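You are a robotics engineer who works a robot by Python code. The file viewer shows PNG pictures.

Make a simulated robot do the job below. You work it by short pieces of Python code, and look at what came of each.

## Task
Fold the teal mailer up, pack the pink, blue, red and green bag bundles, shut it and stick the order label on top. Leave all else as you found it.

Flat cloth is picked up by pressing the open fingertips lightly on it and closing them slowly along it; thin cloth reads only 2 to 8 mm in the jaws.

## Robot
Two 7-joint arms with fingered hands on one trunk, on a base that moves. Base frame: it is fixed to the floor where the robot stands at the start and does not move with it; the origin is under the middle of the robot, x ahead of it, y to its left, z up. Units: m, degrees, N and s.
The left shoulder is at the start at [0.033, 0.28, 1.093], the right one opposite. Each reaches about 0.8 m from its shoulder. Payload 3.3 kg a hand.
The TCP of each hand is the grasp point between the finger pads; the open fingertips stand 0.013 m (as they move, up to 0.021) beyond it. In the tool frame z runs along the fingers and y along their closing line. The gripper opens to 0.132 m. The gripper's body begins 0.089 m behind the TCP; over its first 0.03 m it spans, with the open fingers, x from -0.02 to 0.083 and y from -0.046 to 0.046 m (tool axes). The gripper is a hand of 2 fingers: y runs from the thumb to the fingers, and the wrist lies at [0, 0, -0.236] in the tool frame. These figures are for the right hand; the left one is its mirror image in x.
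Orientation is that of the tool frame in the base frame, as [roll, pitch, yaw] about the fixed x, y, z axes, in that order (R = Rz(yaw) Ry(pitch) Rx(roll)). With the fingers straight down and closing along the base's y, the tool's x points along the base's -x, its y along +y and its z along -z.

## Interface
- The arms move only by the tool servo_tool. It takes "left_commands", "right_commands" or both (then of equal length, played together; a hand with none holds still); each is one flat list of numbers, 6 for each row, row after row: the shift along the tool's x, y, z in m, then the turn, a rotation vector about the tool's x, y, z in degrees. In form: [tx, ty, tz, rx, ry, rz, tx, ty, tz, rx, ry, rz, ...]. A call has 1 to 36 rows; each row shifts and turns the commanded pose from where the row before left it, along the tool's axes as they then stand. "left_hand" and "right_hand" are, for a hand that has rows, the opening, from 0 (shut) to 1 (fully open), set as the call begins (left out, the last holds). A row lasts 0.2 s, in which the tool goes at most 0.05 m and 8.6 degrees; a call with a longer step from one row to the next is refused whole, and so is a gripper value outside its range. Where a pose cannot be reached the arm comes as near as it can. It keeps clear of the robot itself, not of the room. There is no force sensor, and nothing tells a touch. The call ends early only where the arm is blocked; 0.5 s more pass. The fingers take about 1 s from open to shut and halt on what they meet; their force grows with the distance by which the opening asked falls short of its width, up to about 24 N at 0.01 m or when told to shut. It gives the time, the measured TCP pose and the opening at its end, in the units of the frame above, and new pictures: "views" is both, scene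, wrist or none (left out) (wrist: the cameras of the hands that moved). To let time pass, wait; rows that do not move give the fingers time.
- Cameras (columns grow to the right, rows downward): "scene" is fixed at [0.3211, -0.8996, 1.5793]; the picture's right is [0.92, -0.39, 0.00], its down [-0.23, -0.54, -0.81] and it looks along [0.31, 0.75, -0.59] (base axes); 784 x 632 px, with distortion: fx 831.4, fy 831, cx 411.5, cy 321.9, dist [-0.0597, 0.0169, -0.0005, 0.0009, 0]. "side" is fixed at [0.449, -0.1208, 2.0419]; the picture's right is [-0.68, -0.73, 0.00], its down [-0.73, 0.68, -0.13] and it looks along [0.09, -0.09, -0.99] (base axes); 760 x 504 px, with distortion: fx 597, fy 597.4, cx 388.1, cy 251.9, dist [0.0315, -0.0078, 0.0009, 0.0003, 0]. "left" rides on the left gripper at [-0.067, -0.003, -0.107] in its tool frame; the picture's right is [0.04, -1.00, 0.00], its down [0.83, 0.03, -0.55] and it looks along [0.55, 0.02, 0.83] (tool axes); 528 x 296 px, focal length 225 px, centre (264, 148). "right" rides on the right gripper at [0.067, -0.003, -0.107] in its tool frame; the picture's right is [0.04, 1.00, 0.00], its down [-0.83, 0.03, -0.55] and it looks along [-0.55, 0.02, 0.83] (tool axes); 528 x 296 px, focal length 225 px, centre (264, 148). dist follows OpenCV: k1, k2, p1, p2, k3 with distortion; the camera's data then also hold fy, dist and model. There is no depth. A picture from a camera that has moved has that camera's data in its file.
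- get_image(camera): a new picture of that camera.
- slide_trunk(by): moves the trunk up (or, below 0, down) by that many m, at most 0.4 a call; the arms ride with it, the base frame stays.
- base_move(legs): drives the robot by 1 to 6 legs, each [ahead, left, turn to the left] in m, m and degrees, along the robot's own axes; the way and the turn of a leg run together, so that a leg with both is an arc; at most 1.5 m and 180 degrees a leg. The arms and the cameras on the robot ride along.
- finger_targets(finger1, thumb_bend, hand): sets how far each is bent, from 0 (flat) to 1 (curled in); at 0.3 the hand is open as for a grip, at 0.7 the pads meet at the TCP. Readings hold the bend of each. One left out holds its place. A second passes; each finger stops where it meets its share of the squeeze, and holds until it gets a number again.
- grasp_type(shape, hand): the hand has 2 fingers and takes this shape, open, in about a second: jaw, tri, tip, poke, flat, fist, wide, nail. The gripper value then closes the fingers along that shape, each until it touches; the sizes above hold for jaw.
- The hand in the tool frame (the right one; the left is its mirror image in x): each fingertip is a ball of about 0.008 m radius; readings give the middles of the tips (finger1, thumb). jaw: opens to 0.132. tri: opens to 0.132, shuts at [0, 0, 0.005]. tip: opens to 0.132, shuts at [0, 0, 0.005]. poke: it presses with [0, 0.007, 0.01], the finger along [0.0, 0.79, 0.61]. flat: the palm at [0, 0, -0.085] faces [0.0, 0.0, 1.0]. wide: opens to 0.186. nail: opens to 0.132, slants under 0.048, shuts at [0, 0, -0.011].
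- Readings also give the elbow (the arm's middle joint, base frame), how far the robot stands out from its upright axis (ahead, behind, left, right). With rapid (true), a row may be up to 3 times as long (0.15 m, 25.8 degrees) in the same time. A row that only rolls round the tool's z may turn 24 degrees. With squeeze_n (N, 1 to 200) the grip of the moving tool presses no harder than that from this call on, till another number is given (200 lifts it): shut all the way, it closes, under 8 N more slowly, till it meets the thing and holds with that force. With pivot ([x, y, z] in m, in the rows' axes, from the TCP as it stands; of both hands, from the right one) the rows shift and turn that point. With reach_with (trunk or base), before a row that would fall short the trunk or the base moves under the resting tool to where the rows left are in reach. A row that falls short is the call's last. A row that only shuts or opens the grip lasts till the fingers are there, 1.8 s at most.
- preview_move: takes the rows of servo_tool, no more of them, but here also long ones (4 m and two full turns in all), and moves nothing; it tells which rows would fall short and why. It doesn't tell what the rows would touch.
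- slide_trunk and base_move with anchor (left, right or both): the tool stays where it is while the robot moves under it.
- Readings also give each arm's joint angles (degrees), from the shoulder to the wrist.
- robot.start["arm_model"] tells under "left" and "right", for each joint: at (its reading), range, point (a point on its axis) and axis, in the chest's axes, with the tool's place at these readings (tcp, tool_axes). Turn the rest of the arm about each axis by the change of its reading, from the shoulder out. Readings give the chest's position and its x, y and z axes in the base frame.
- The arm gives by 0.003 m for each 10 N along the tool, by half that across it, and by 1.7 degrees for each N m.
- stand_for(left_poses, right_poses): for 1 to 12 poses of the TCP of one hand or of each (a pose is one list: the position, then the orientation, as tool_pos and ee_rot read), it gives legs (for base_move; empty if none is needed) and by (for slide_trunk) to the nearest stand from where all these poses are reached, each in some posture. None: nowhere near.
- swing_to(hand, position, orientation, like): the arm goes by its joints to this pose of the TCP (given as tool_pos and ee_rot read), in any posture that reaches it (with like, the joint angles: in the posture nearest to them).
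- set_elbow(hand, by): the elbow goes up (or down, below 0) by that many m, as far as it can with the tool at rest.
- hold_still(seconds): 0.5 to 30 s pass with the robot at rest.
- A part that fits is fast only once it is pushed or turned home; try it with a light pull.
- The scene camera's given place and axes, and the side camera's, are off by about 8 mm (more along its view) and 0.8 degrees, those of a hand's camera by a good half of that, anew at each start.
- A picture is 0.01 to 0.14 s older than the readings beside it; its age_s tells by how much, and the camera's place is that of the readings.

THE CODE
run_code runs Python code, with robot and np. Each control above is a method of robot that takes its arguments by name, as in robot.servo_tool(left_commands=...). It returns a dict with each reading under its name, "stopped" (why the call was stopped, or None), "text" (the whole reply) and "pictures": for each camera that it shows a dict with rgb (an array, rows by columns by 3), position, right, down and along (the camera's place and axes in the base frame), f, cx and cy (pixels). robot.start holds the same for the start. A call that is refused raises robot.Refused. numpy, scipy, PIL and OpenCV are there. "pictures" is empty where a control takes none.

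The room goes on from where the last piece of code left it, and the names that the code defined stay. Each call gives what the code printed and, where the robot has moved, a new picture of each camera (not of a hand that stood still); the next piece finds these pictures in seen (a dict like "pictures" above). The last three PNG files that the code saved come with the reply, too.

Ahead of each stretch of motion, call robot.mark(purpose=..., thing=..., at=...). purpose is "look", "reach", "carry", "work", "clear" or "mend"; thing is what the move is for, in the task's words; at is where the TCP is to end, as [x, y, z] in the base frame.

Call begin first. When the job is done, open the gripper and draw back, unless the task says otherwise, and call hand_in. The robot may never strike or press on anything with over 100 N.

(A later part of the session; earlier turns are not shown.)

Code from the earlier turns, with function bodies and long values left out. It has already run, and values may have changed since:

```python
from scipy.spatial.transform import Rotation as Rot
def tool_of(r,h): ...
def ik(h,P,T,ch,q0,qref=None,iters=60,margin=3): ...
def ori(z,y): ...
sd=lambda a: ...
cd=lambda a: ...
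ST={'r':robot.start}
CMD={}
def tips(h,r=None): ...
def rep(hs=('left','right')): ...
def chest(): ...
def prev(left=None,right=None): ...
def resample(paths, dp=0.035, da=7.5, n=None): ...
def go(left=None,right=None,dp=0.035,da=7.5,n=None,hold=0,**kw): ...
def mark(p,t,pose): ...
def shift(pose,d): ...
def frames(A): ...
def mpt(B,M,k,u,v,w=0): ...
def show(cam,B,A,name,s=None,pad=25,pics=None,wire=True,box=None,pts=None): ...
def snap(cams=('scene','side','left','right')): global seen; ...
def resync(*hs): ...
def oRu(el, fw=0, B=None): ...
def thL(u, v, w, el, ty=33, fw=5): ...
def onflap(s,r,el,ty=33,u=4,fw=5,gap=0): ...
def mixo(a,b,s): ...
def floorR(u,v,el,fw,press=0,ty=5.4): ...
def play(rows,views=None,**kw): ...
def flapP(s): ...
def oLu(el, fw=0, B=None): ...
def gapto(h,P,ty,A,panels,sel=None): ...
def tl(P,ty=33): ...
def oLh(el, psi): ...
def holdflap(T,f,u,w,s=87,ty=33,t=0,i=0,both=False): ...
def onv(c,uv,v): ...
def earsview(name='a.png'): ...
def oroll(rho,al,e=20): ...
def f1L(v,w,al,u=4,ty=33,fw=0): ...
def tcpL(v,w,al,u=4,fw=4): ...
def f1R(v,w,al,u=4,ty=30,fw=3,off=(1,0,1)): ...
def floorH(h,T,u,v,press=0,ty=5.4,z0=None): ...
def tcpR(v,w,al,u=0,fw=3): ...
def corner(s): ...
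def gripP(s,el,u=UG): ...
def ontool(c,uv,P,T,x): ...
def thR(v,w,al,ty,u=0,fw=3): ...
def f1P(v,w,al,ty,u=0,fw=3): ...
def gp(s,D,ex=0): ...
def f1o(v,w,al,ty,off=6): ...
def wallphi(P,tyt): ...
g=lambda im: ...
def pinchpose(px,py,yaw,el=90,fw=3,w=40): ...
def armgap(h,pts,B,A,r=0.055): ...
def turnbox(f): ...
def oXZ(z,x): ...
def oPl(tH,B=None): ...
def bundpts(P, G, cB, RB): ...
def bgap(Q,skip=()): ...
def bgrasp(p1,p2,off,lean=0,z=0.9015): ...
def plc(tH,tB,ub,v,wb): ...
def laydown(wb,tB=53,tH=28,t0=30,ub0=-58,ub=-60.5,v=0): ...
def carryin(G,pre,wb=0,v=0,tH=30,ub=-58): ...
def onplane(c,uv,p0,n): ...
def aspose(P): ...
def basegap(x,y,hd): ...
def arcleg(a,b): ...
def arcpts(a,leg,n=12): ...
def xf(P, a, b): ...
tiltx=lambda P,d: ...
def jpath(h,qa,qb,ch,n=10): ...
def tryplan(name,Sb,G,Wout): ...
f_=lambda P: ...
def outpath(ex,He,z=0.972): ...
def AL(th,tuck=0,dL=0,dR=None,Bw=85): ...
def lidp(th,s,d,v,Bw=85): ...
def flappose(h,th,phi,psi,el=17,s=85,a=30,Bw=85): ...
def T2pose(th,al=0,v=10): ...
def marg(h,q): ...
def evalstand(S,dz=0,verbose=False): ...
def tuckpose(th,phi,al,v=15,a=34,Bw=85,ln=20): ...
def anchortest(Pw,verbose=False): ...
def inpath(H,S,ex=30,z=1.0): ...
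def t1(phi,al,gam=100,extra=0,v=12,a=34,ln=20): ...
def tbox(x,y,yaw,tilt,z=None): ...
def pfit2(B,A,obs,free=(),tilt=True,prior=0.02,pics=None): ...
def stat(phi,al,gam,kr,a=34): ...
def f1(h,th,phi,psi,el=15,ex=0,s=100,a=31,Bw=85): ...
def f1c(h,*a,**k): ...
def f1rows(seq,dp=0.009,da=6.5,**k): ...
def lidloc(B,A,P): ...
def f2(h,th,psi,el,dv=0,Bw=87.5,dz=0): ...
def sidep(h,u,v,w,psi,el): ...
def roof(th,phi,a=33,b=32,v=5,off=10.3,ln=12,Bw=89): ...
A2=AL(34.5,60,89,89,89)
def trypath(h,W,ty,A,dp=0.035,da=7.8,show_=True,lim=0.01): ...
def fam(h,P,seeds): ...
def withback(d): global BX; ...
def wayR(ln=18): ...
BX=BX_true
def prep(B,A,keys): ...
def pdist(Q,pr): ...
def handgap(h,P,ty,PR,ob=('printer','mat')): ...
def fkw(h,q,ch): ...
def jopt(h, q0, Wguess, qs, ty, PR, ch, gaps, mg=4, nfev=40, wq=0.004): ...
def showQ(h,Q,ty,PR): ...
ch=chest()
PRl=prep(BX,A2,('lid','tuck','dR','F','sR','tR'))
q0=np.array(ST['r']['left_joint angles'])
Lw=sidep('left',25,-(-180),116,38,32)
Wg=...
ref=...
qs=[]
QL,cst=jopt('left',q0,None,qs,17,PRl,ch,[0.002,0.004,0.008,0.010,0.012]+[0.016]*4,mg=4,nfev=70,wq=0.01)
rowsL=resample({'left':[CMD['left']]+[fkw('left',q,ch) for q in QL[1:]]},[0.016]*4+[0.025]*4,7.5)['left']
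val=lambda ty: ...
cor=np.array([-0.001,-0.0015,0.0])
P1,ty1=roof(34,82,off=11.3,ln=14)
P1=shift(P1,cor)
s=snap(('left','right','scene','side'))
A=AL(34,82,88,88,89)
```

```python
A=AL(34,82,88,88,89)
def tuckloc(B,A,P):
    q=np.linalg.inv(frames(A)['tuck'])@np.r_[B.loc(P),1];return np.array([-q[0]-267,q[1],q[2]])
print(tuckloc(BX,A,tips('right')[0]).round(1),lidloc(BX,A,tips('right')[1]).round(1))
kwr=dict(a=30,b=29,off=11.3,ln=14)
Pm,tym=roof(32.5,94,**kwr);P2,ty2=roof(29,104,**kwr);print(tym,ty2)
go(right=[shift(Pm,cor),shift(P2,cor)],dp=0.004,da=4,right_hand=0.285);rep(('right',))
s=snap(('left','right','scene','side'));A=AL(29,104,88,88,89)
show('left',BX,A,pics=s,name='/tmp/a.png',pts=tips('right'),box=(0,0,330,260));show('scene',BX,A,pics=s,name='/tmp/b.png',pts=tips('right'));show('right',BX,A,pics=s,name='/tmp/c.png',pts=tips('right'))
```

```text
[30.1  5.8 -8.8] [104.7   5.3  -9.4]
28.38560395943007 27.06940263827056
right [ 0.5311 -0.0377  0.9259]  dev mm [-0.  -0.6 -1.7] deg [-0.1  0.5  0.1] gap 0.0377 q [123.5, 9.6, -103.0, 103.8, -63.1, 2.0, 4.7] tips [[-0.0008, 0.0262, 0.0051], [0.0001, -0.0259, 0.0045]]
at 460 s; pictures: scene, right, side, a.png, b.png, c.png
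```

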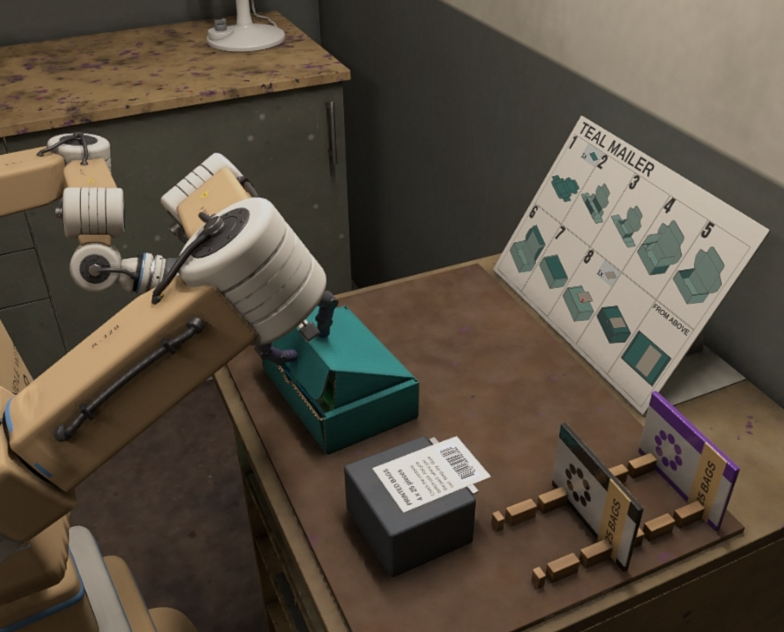

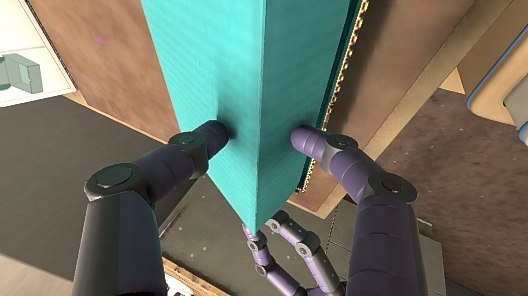

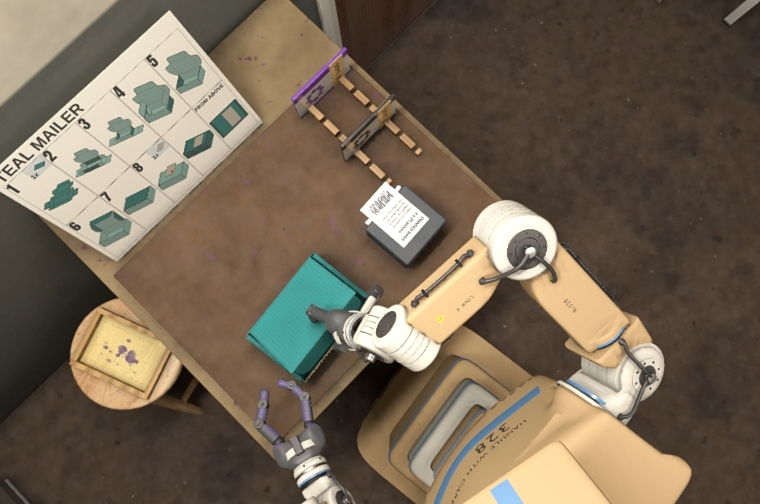

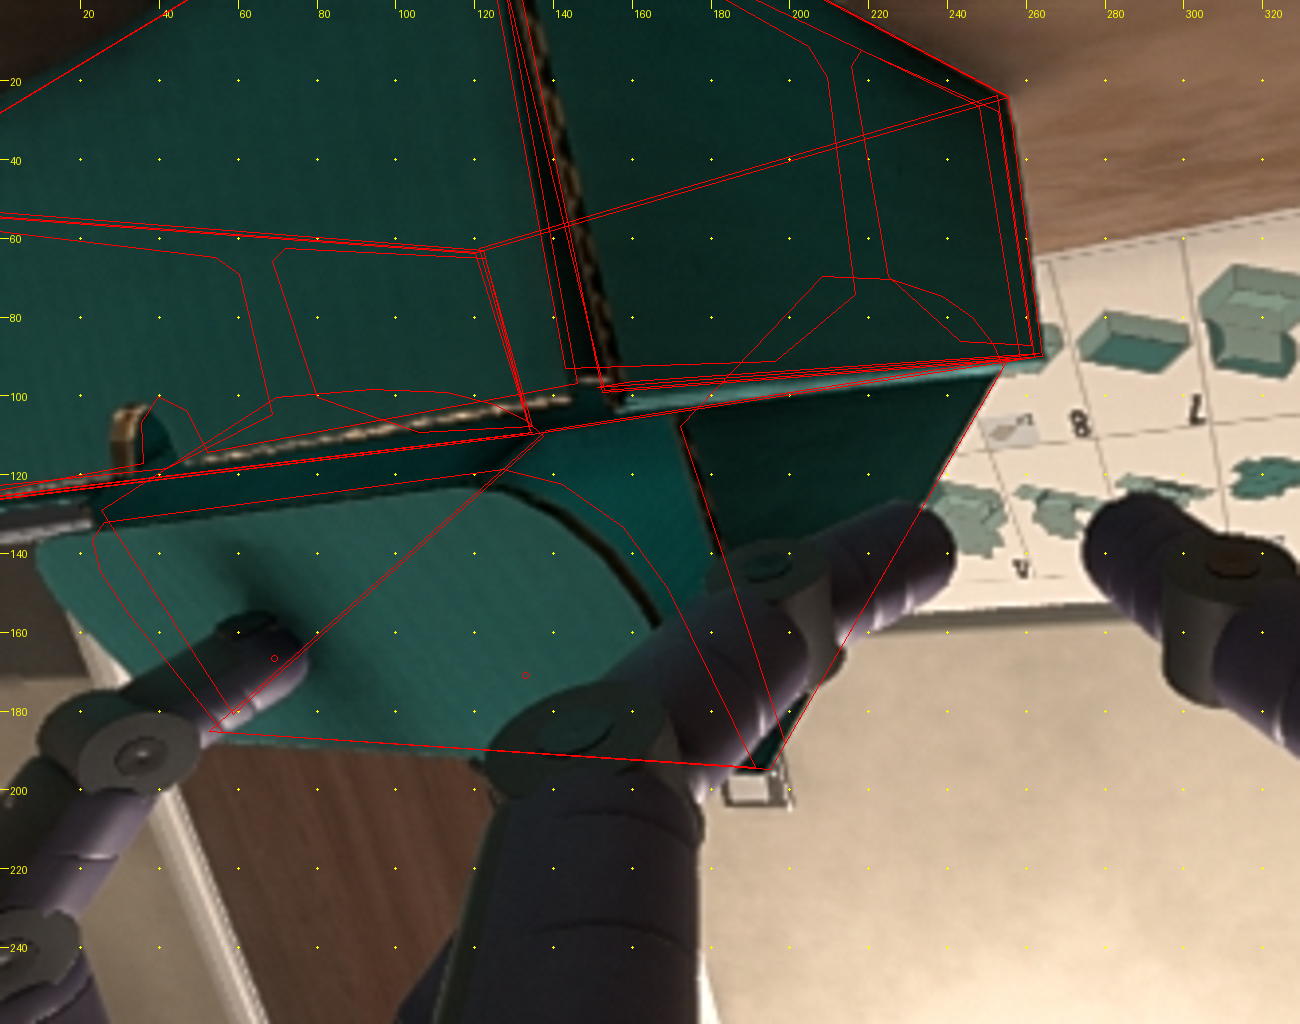

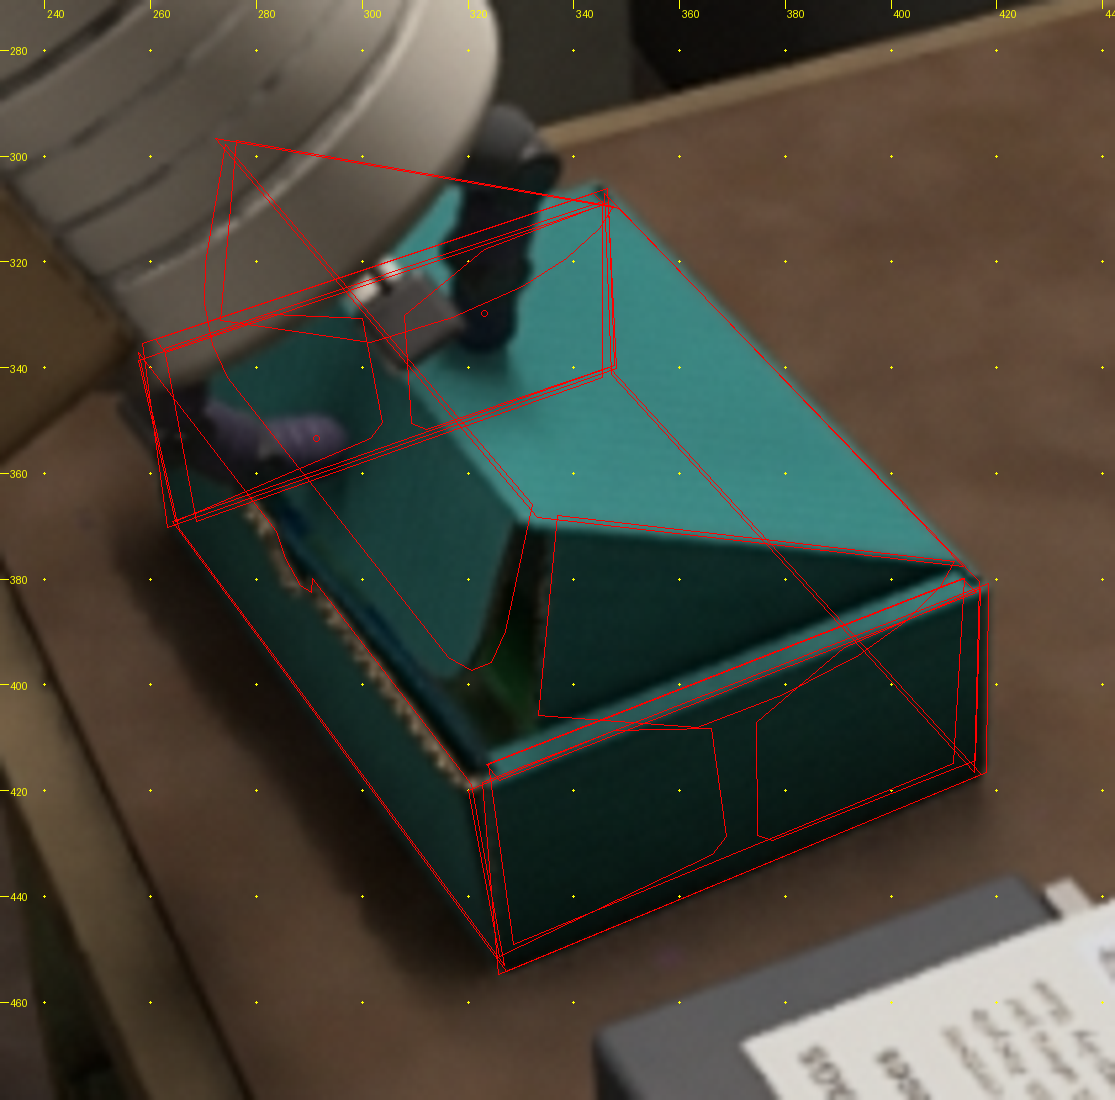

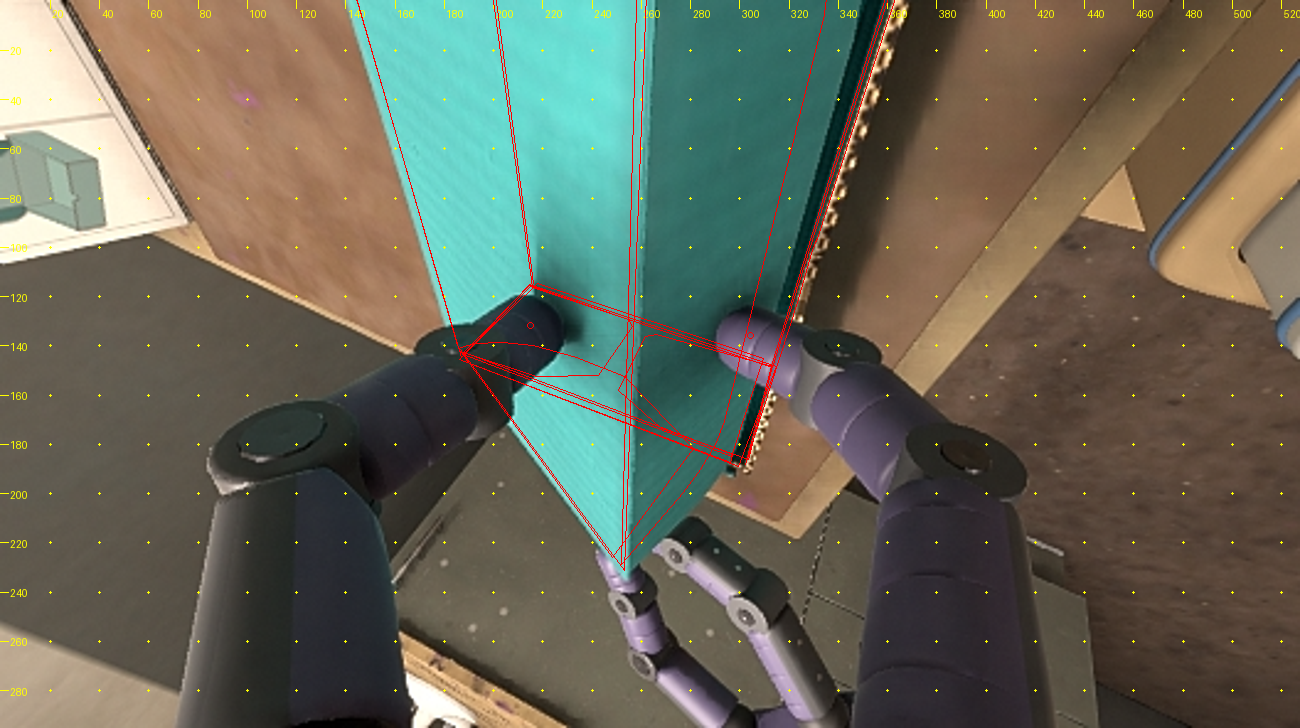

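```python
for phi in (96,):
    A=AL(28.3,phi,88,88,89)
    show('left',BX,A,pics=s,name='/tmp/a.png',pts=tips('right'),box=(0,60,230,220));show('scene',BX,A,pics=s,name='/tmp/b.png',pts=tips('right'),box=(260,330,350,430));show('right',BX,A,pics=s,name='/tmp/c.png',pts=tips('right'),box=(220,0,400,240))
    print(tuckloc(BX,A,tips('right')[0]).round(1),lidloc(BX,A,tips('right')[1]).round(1),BX.loc(mpt(BX,frames(A),'tuck',-325.5,0)))
```

```text
[30.9  6.1 -8.2] [106.2   7.1 -10.4] [69.3713  0.     72.3587]
at 460 s; pictures: a.png, b.png, c.png
```

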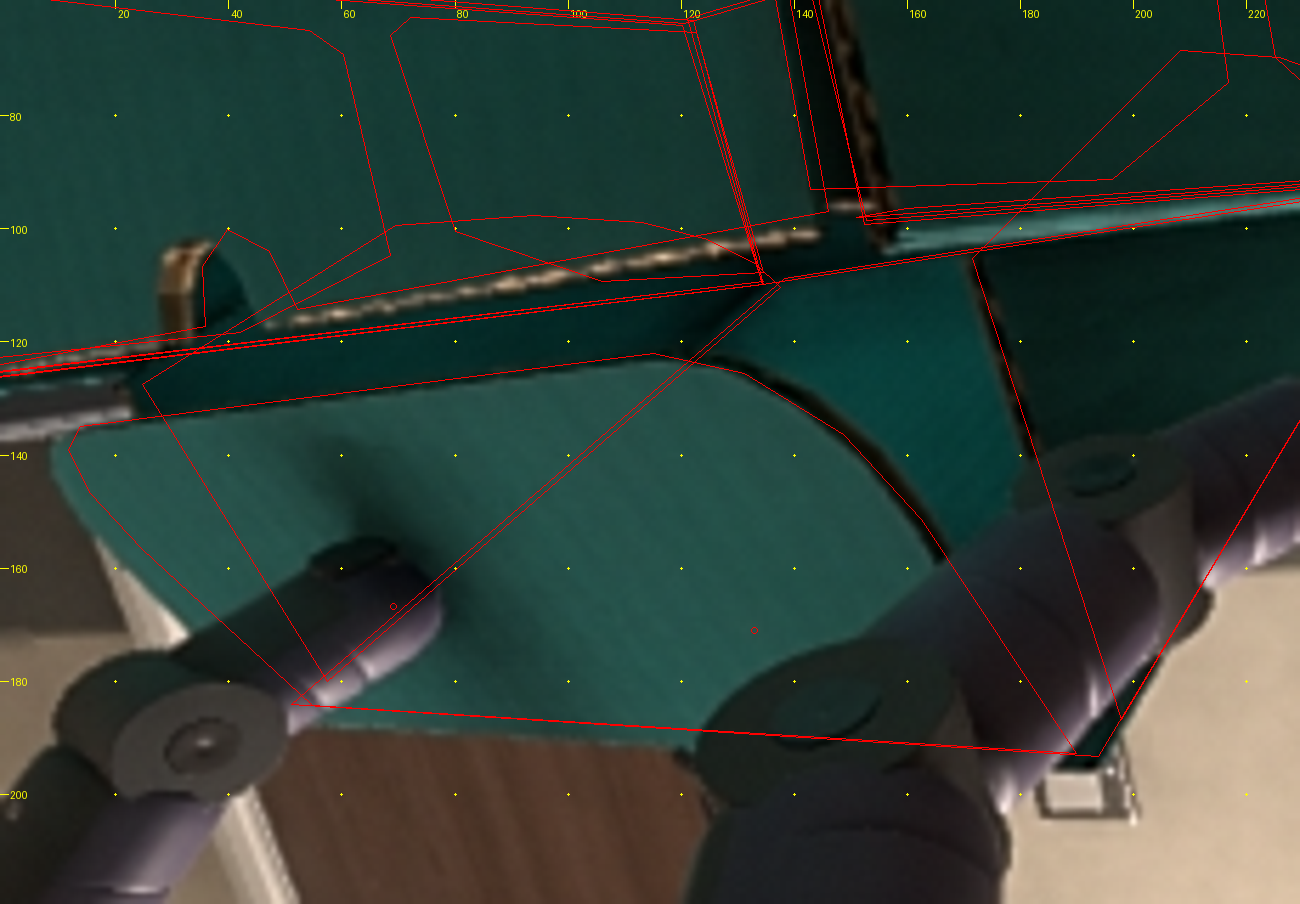

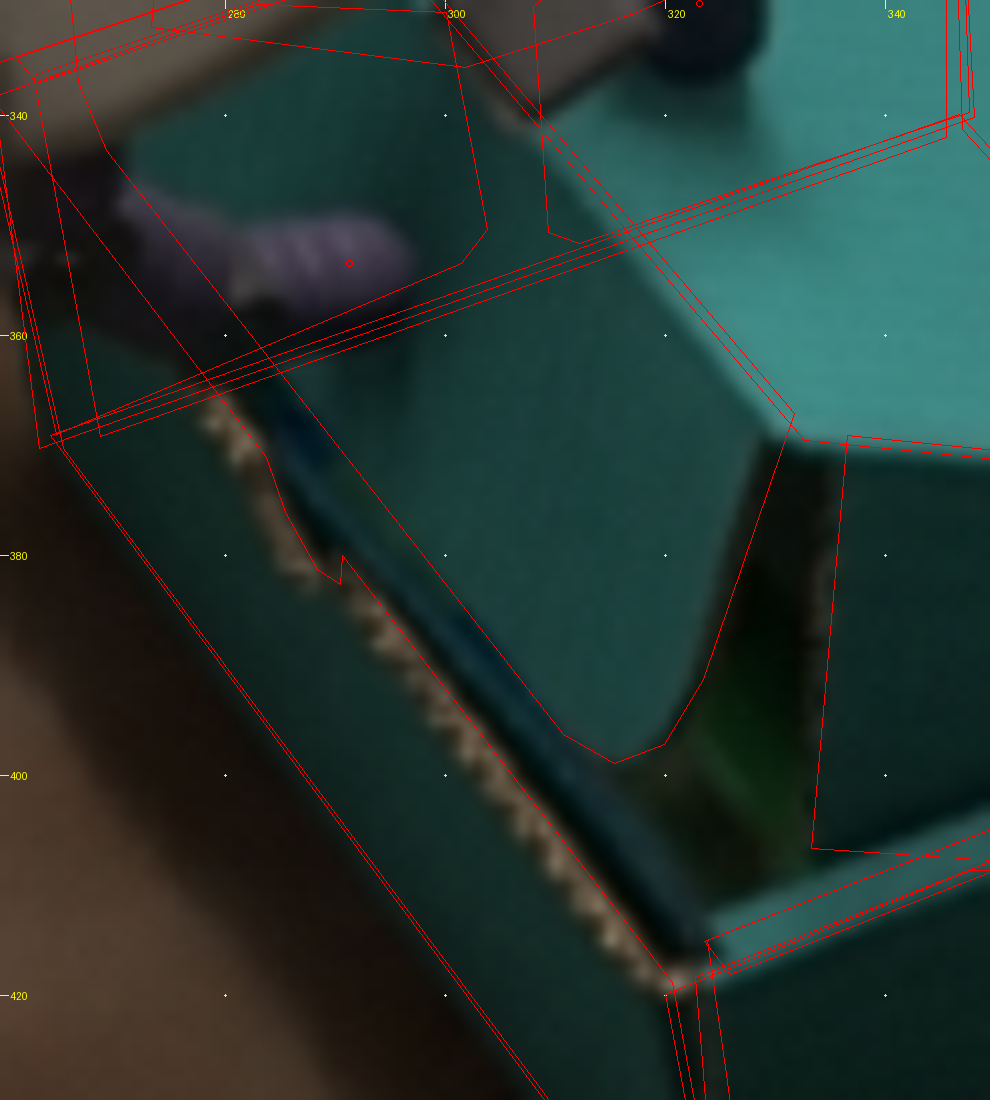

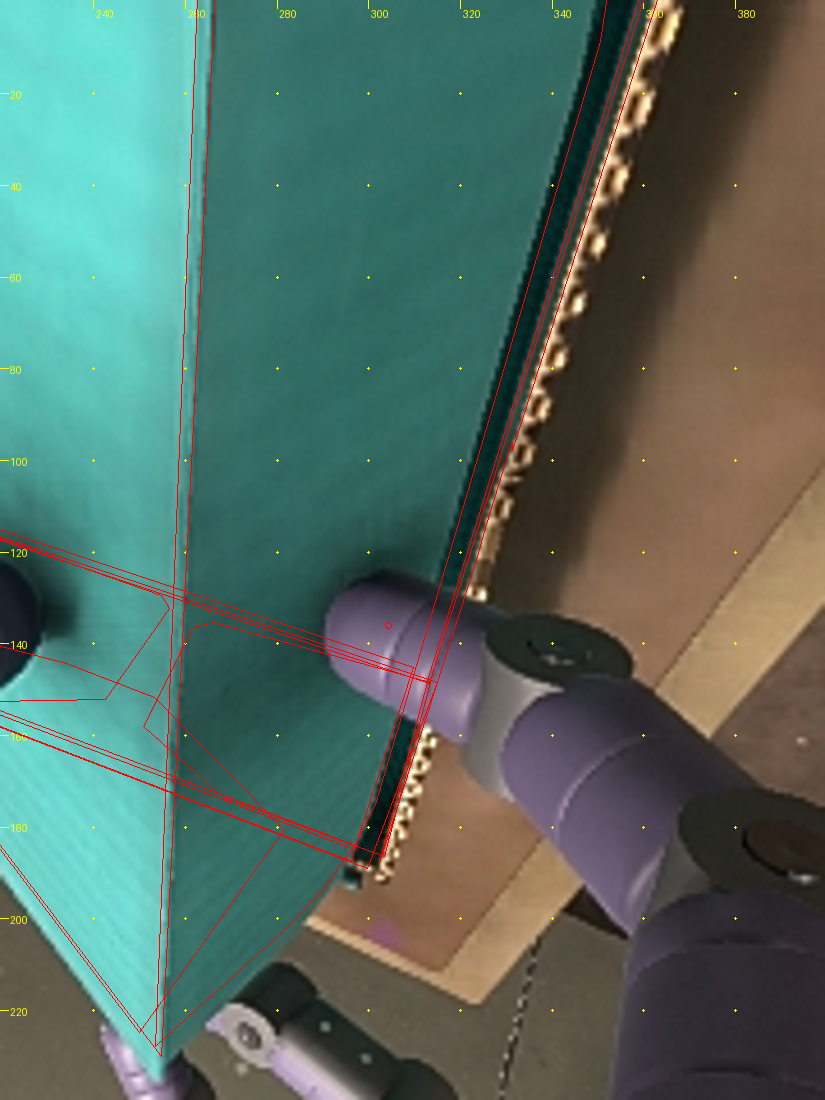

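```python
def rotab(P,c,deg):
    Rr=Rot.from_rotvec(BX.d(0,1,0)*np.radians(deg)).as_matrix();return (c+Rr@(P[0]-c),Rr@P[1])
Hng=BX.p(*lidp(0,0,0,0,89))
C0=CMD['right'];lb=C0[0]+C0[1]@np.array([0,-0.026,0.005])
Ca=rotab(C0,lb,2.5);Ca=shift(Ca,-Ca[1][:,1]*0.0012)
W=[rotab(Ca,Hng,d) for d in (0.5,3,6,8.8)]
print([BX.loc(P[0]).round(1) for P in [C0]+W],(handgap('right',W[-1],25,prep(BX,AL(19.5,101,88,88,89),('F',)))*1000).round(1))
play({'right':W},right_hand=0.255);rep(('right',))
s=snap(('left','right','scene','side'));A=AL(19.5,101,88,88,89)
show('left',BX,A,pics=s,name='/tmp/a.png',pts=tips('right'),box=(0,0,330,260));show('scene',BX,A,pics=s,name='/tmp/b.png',pts=tips('right'));show('right',BX,A,pics=s,name='/tmp/c.png',pts=tips('right'))
```

```text
[array([ 44.2,   7.5, 117.5]), array([ 43.3,   7.5, 116. ]), array([ 45.5,   7.5, 111. ]), array([ 47.8,   7.5, 104.8]), array([49.7,  7.5, 99. ])] [  9.2 123.2  73.5]
right [ 0.5273 -0.0376  0.9072]  dev mm [ 1.6  0.4 -1.9] deg [-0.1  0.  -0. ] gap 0.0331 q [122.4, 7.1, -105.8, 115.6, -64.3, -17.0, 14.9] tips [[0.0005, 0.0228, 0.0059], [-0.0007, -0.0229, 0.0048]]
at 461 s; pictures: scene, right, side, a.png, b.png, c.png
```

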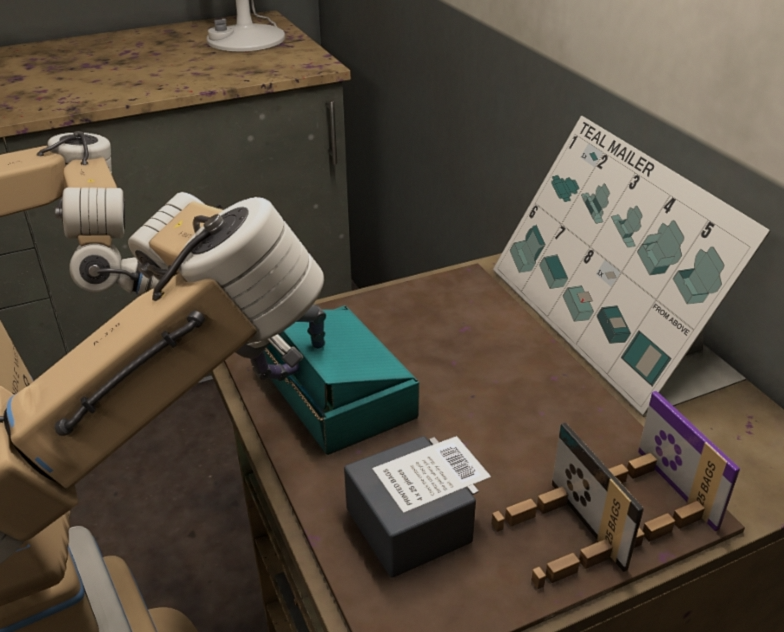

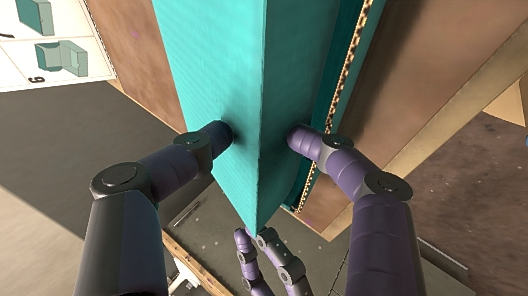

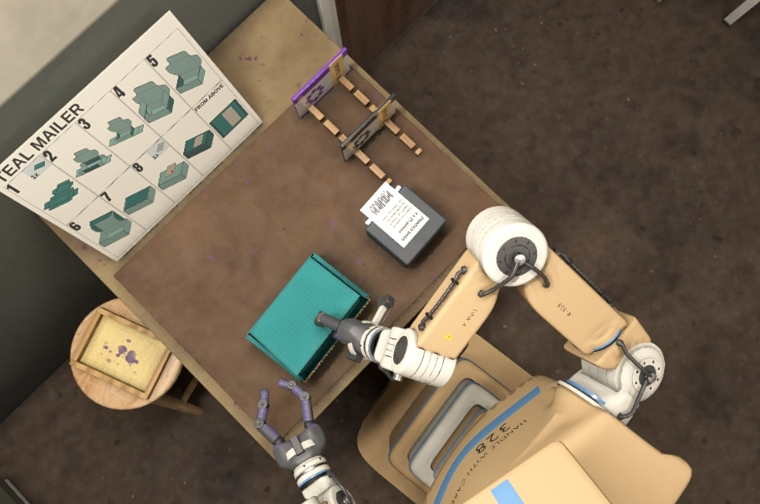

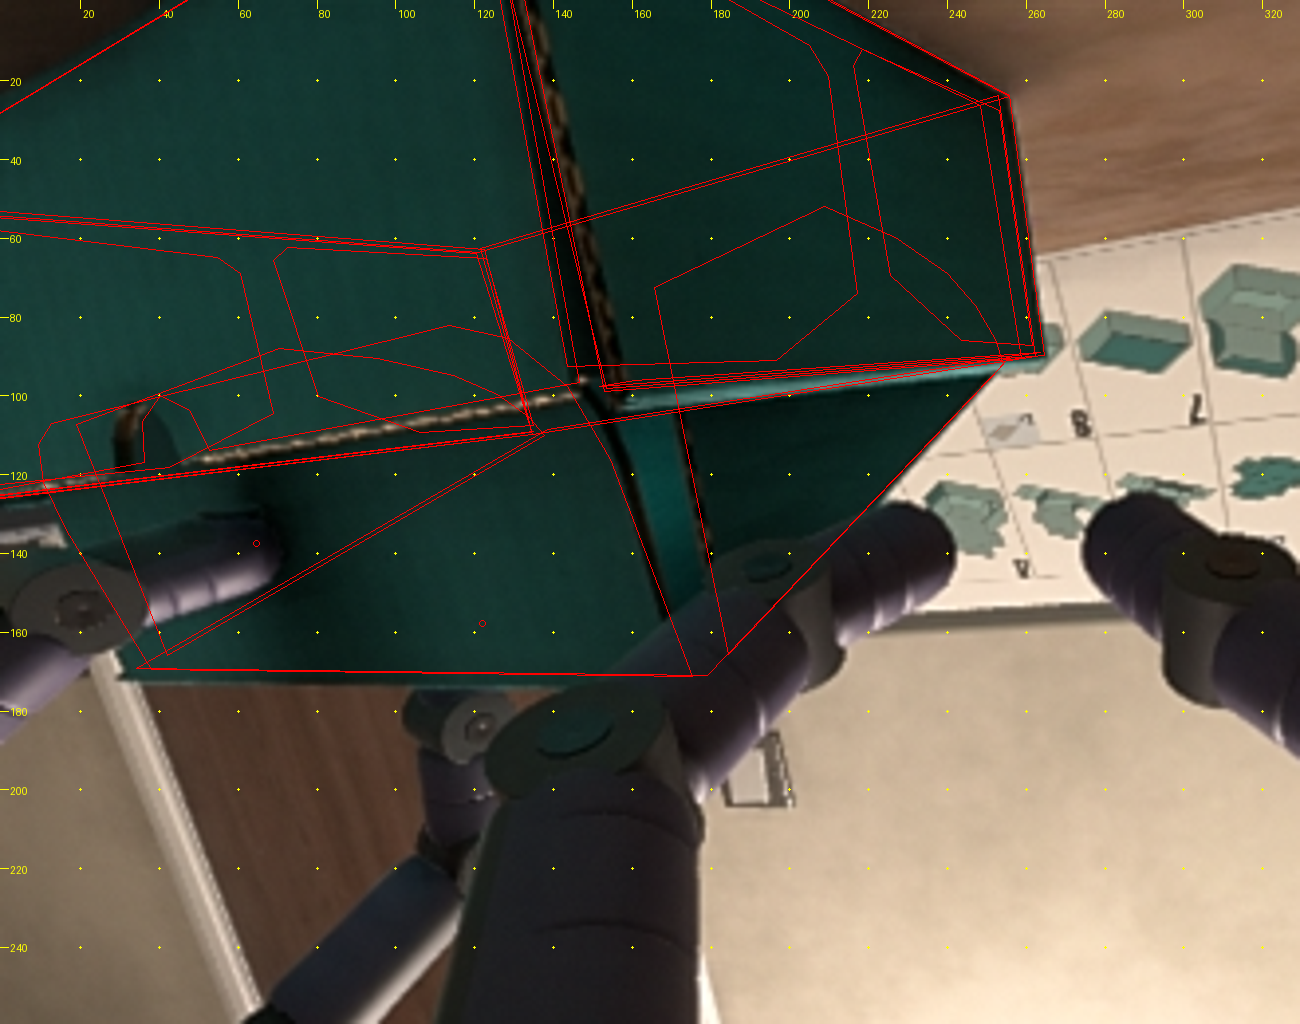

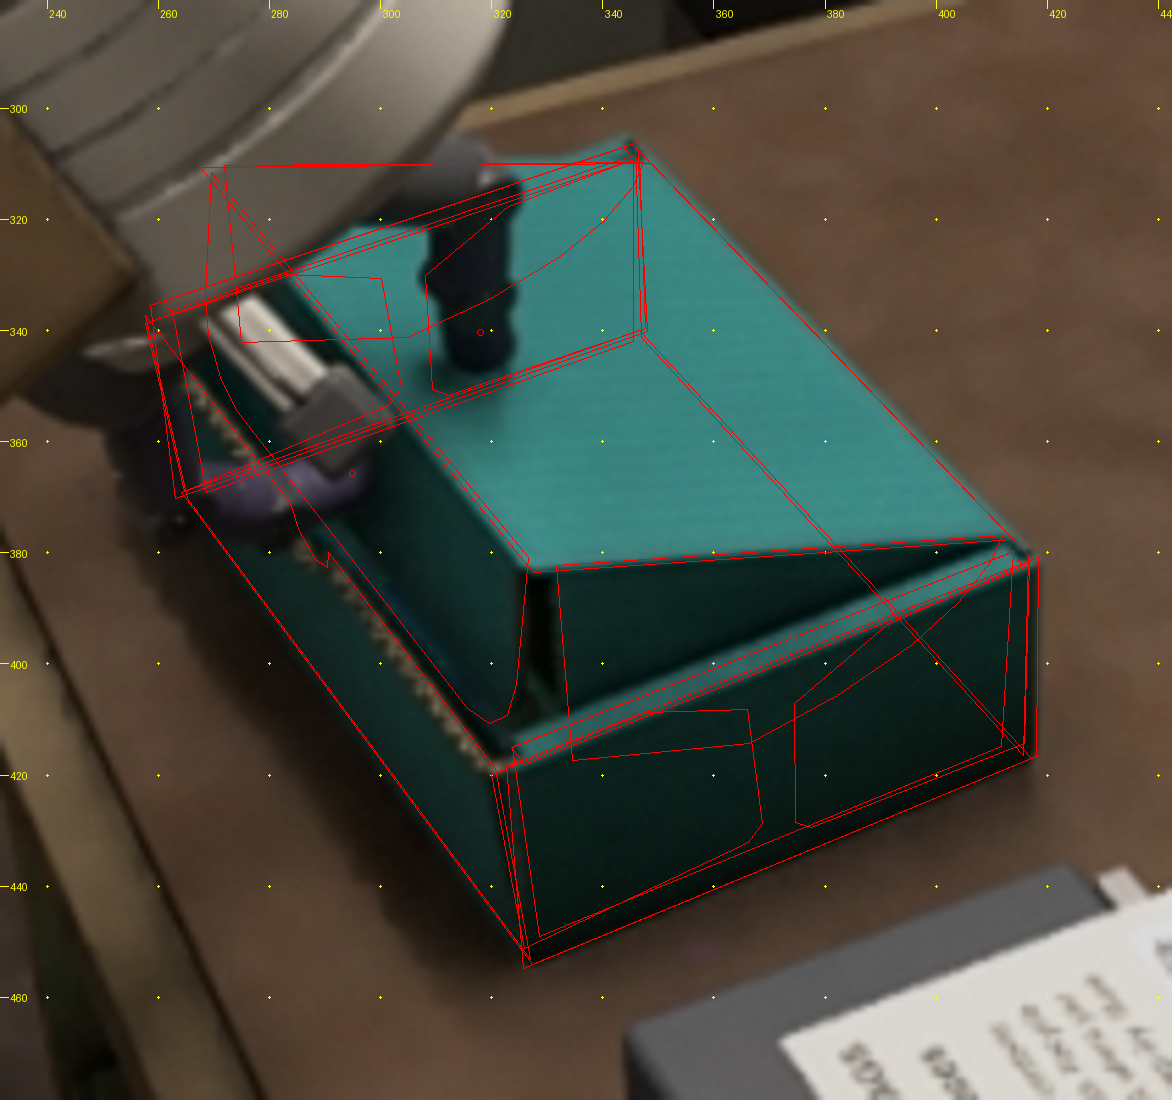

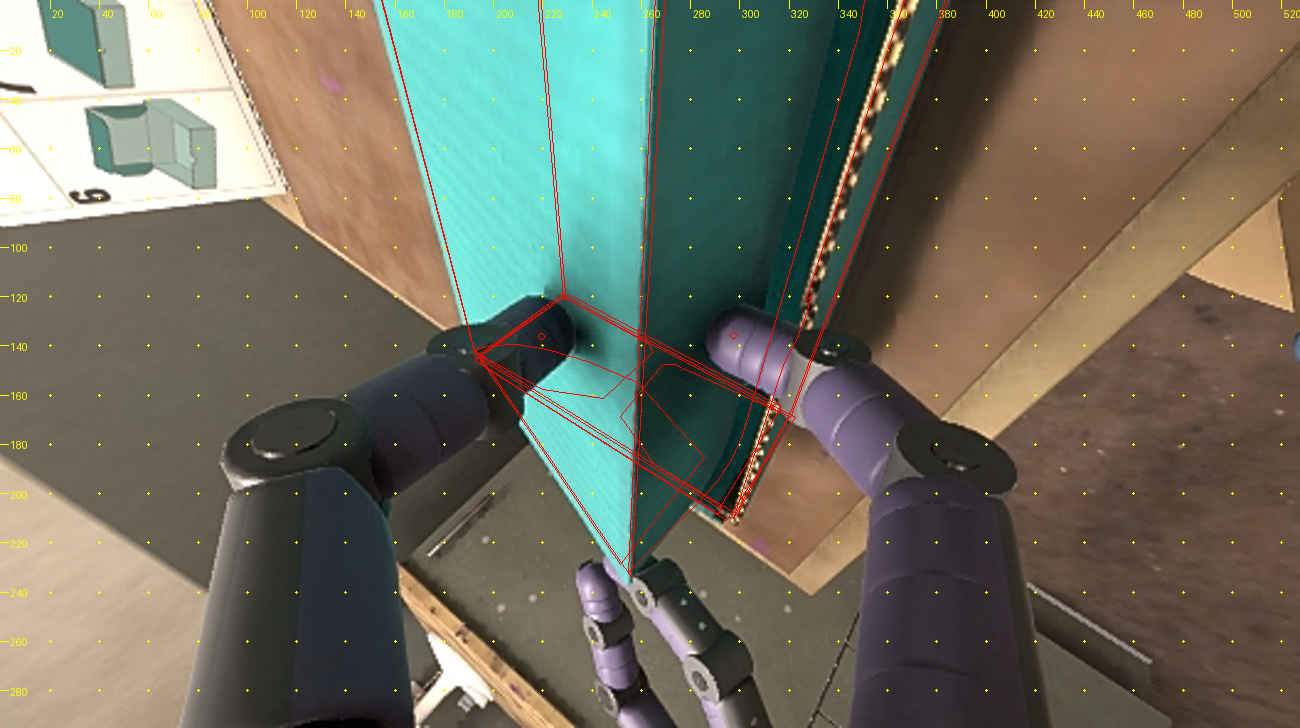

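```python
C0=CMD['right'];A=AL(19.5,105,88,88,89)
lbc=C0[0]+C0[1]@np.array([0,-0.0229,0.005]);print('lid ball cmd',lidloc(BX,A,lbc).round(1),'meas',lidloc(BX,A,tips('right')[1]).round(1),'tilt',np.degrees(np.arcsin(-C0[1][2,1])))
vv=BX.loc(lbc)[1]
def press(th,s_,tilt,ty,off,ln=14,v=None):
    y=np.array([cd(tilt),0,-sd(tilt)]);z0=np.array([y[2],0,-y[0]]);T=ori(BX.d(*(z0*cd(ln)+np.array([0,-1.,0])*sd(ln))),BX.d(*y))
    return (BX.p(*lidp(th,s_,-off,vv if v is None else v,89))-T@np.array([0,-ty/1000,0.005]),T)
s0,_,d0=lidloc(BX,A,lbc);print(BX.loc(press(19.5,s0,33,22.9,-d0)[0]),BX.loc(C0[0]))
WB1=[press(18,s0-2.5,20,22.9,-d0),press(14.5,s0-5,8,22.9,-d0)]
WB2=[press(10,s0-6,6,31,-d0+0.5),press(5,s0-6,4.5,31,-d0+1),press(-1.5,s0-6,4,31,-d0+0.5)]
for P,th,ty in zip(WB1+WB2,(18,14.5,10,5,-1.5),(23,23,31,31,31)): print(BX.loc(P[0]).round(1),[t.tolist() for t in tl(P,ty)],(handgap('right',P,ty,prep(BX,AL(th,92,88,88,89),('F','tuck')))*1000).round(1))
r1=resample({'right':[C0]+WB1},0.006,6.5)['right'];r2=resample({'right':[WB1[-1]]+WB2},0.006,6.5)['right']
t=prev(right=r1+r2)
if 'every row' in t['text']:
    mark('work','teal mailer lid',WB2[-1])
    play({'right':r1});play({'right':r2},right_hand=0.36);rep(('right',))
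    s=snap(('left','right','scene','side'));A=AL(0,88,88,88,89)
    show('left',BX,A,pics=s,name='/tmp/a.png',pts=tips('right'),box=(0,0,330,260));show('scene',BX,A,pics=s,name='/tmp/b.png',pts=tips('right'))
```

```text
lid ball cmd [107.7   6.3 -10.4] meas [105.8   5.6  -9.3] tilt 35.133991155551634
[ 49.7821   7.5354 100.5481] [49.7044  7.5354 99.0334]
[ 49.9   7.5 102.3] [[69.9, 6.3, 89.9], [26.6, 6.3, 105.6]] [ 17.8  -1.5 134.2  82.8]
[ 50.1   7.5 100.6] [[72.2, 6.3, 92.6], [26.6, 6.3, 99.0]] [ 20.3   1.8 137.3  85.5]
[59.5  7.5 93.2] [[89.8, 6.3, 85.1], [28.1, 6.3, 91.6]] [ 18.1  17.9 131.6  77.9]
[61.5  7.5 85.8] [[92.0, 6.3, 78.6], [30.2, 6.3, 83.4]] [ 14.7  19.3 126.2  71.4]
[63.1  7.5 74.1] [[93.7, 6.3, 67.1], [31.8, 6.3, 71.4]] [ 10.8  21.1 117.6  59.9]
every row is in reach
right fingertips at the last pose, as now bent (base frame): [[0.49, -0.042, 0.876], [0.536, -0.035, 0.88]]
right [ 0.5133 -0.0402  0.8848]  dev mm [ 0.8 -0.1  0.6] deg [ 0.  -0.5 -0.2] gap 0.0499 q [116.4, 6.9, -104.1, 87.5, -64.4, 20.1, -4.5] tips [[0.0008, 0.0322, 0.005], [0.0007, -0.0343, 0.0053]]
at 464 s; pictures: scene, right, side, a.png, b.png
```

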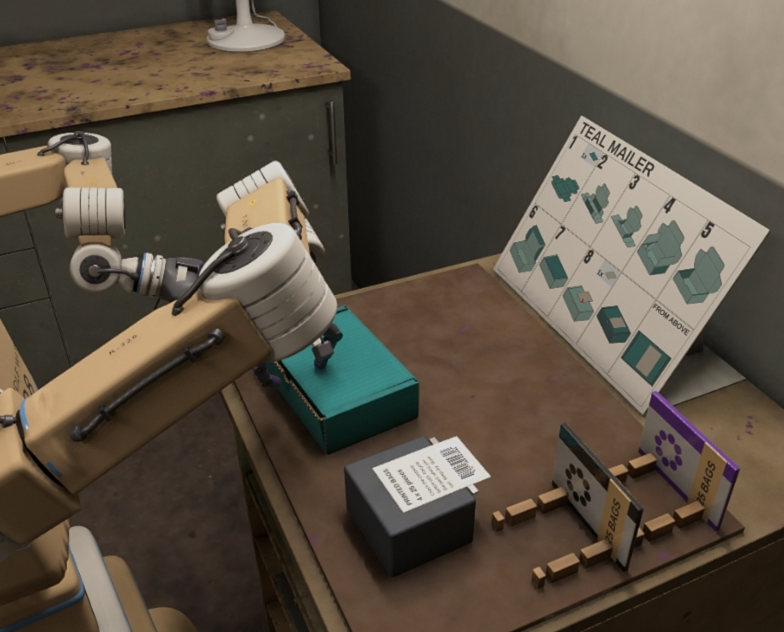

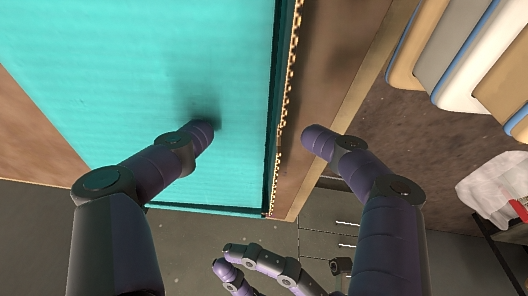

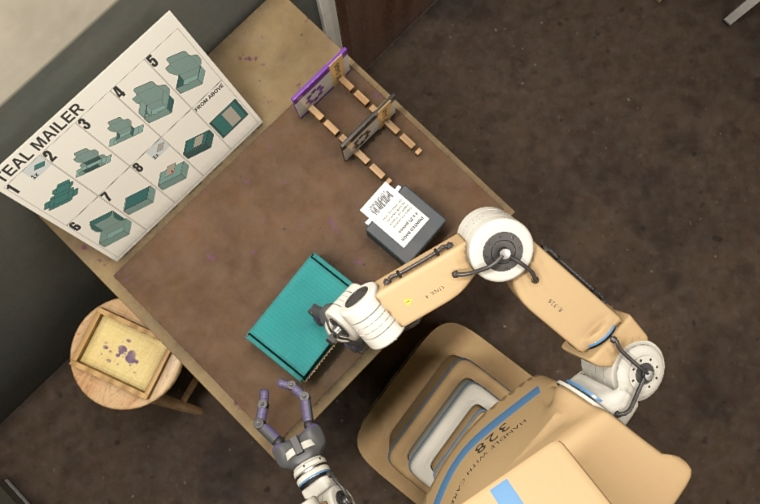

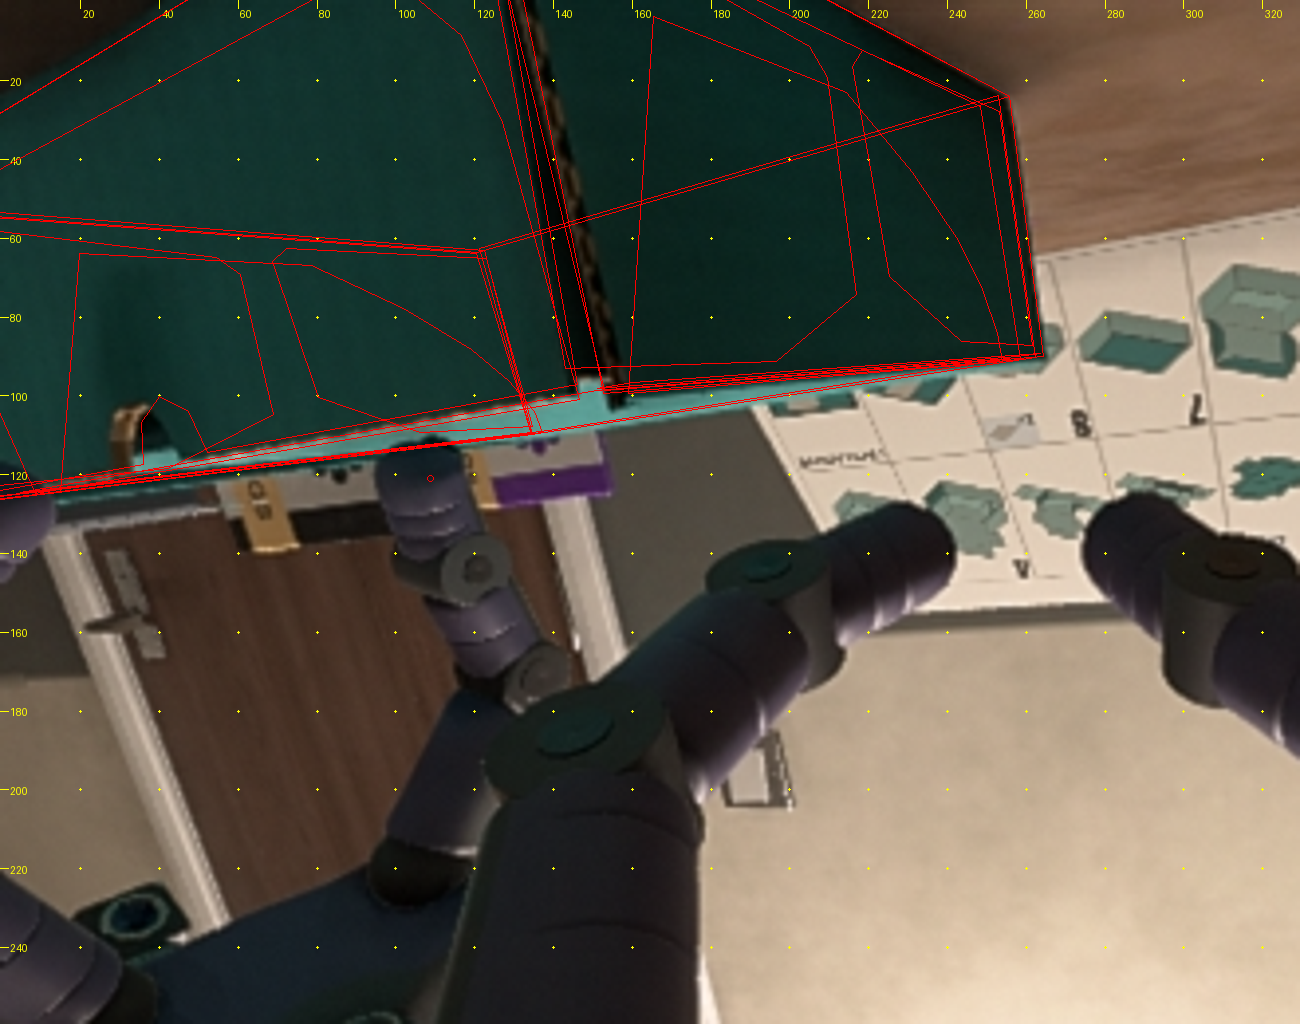

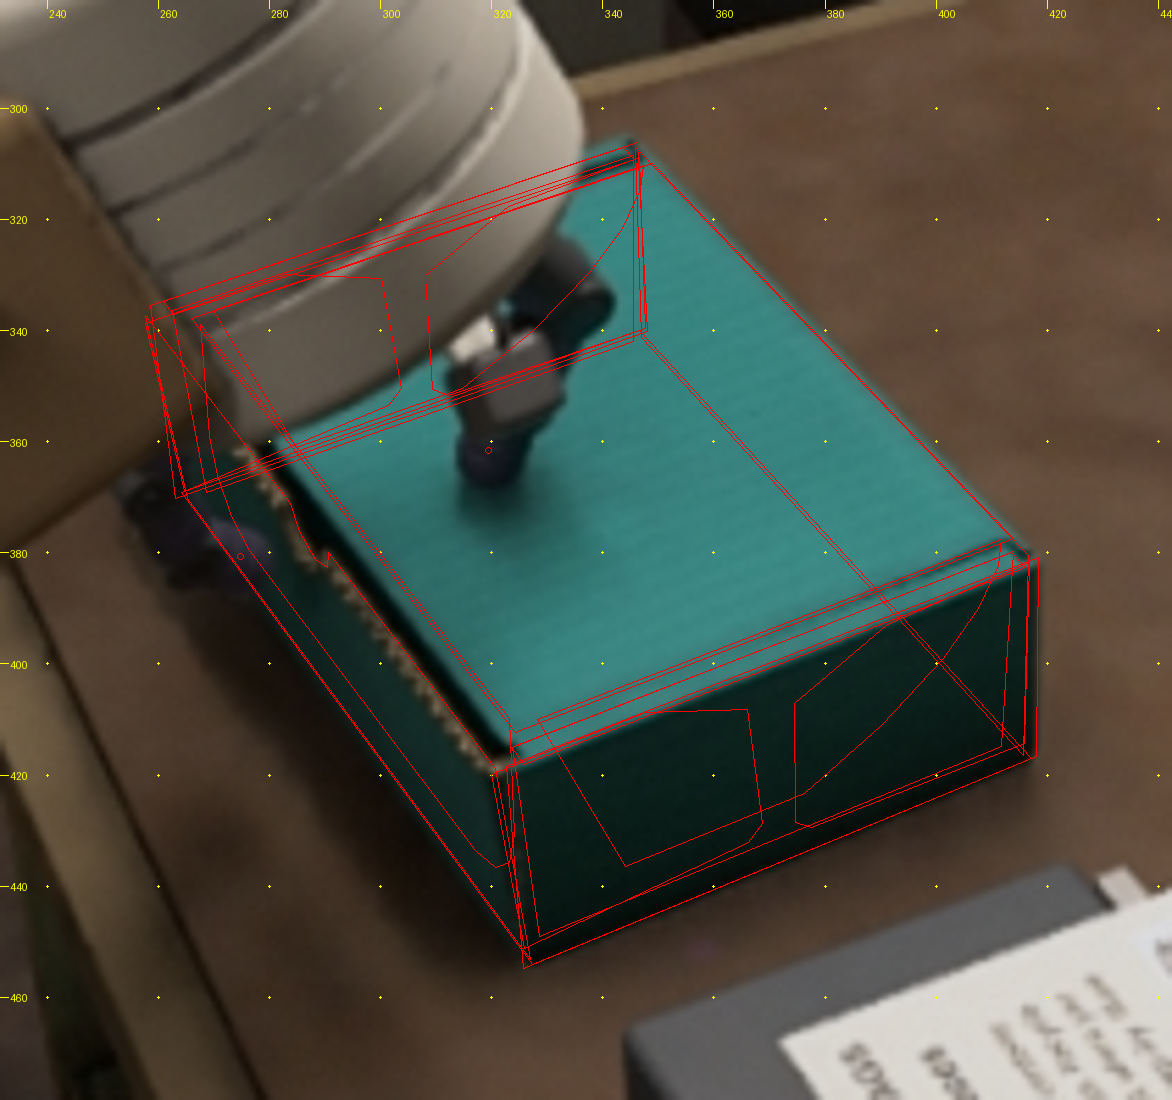

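```python
Pe=CMD['right']
play({'right':[shift(Pe,(0,0,-0.0025))]});rep(('right',))
mark('clear','teal mailer lid',shift(Pe,(0,0,0.016)))
play({'right':[shift(Pe,(0,0,0.003)),shift(Pe,(0,0,0.009)),shift(Pe,(0,0,0.016))]});rep(('right',))
s=snap(('left','right','scene','side'));A=AL(0,88,88,88,89)
show('left',BX,A,pics=s,name='/tmp/a.png',pts=tips('right'),box=(0,40,300,170));show('scene',BX,A,pics=s,name='/tmp/b.png',pts=tips('right'),wire=False);show('right',BX,A,pics=s,name='/tmp/c.png')
```

```text
right [ 0.5138 -0.0396  0.8849]  dev mm [1.3 0.5 3.2] deg [ 0.1 -0.9 -0.3] gap 0.0496 q [116.3, 7.2, -104.0, 88.1, -64.2, 19.3, -4.2] tips [[0.0008, 0.0322, 0.005], [0.0003, -0.0338, 0.005]]
right [ 0.5122 -0.0409  0.8976]  dev mm [-0.3 -0.8 -2.6] deg [-0.1 -0.1 -0.1] gap 0.0477 q [117.8, 7.1, -103.2, 87.0, -65.5, 22.1, -4.8] tips [[0.0008, 0.0322, 0.005], [0.0, -0.0323, 0.0049]]
at 466 s; pictures: scene, right, side, a.png, b.png, c.png
```

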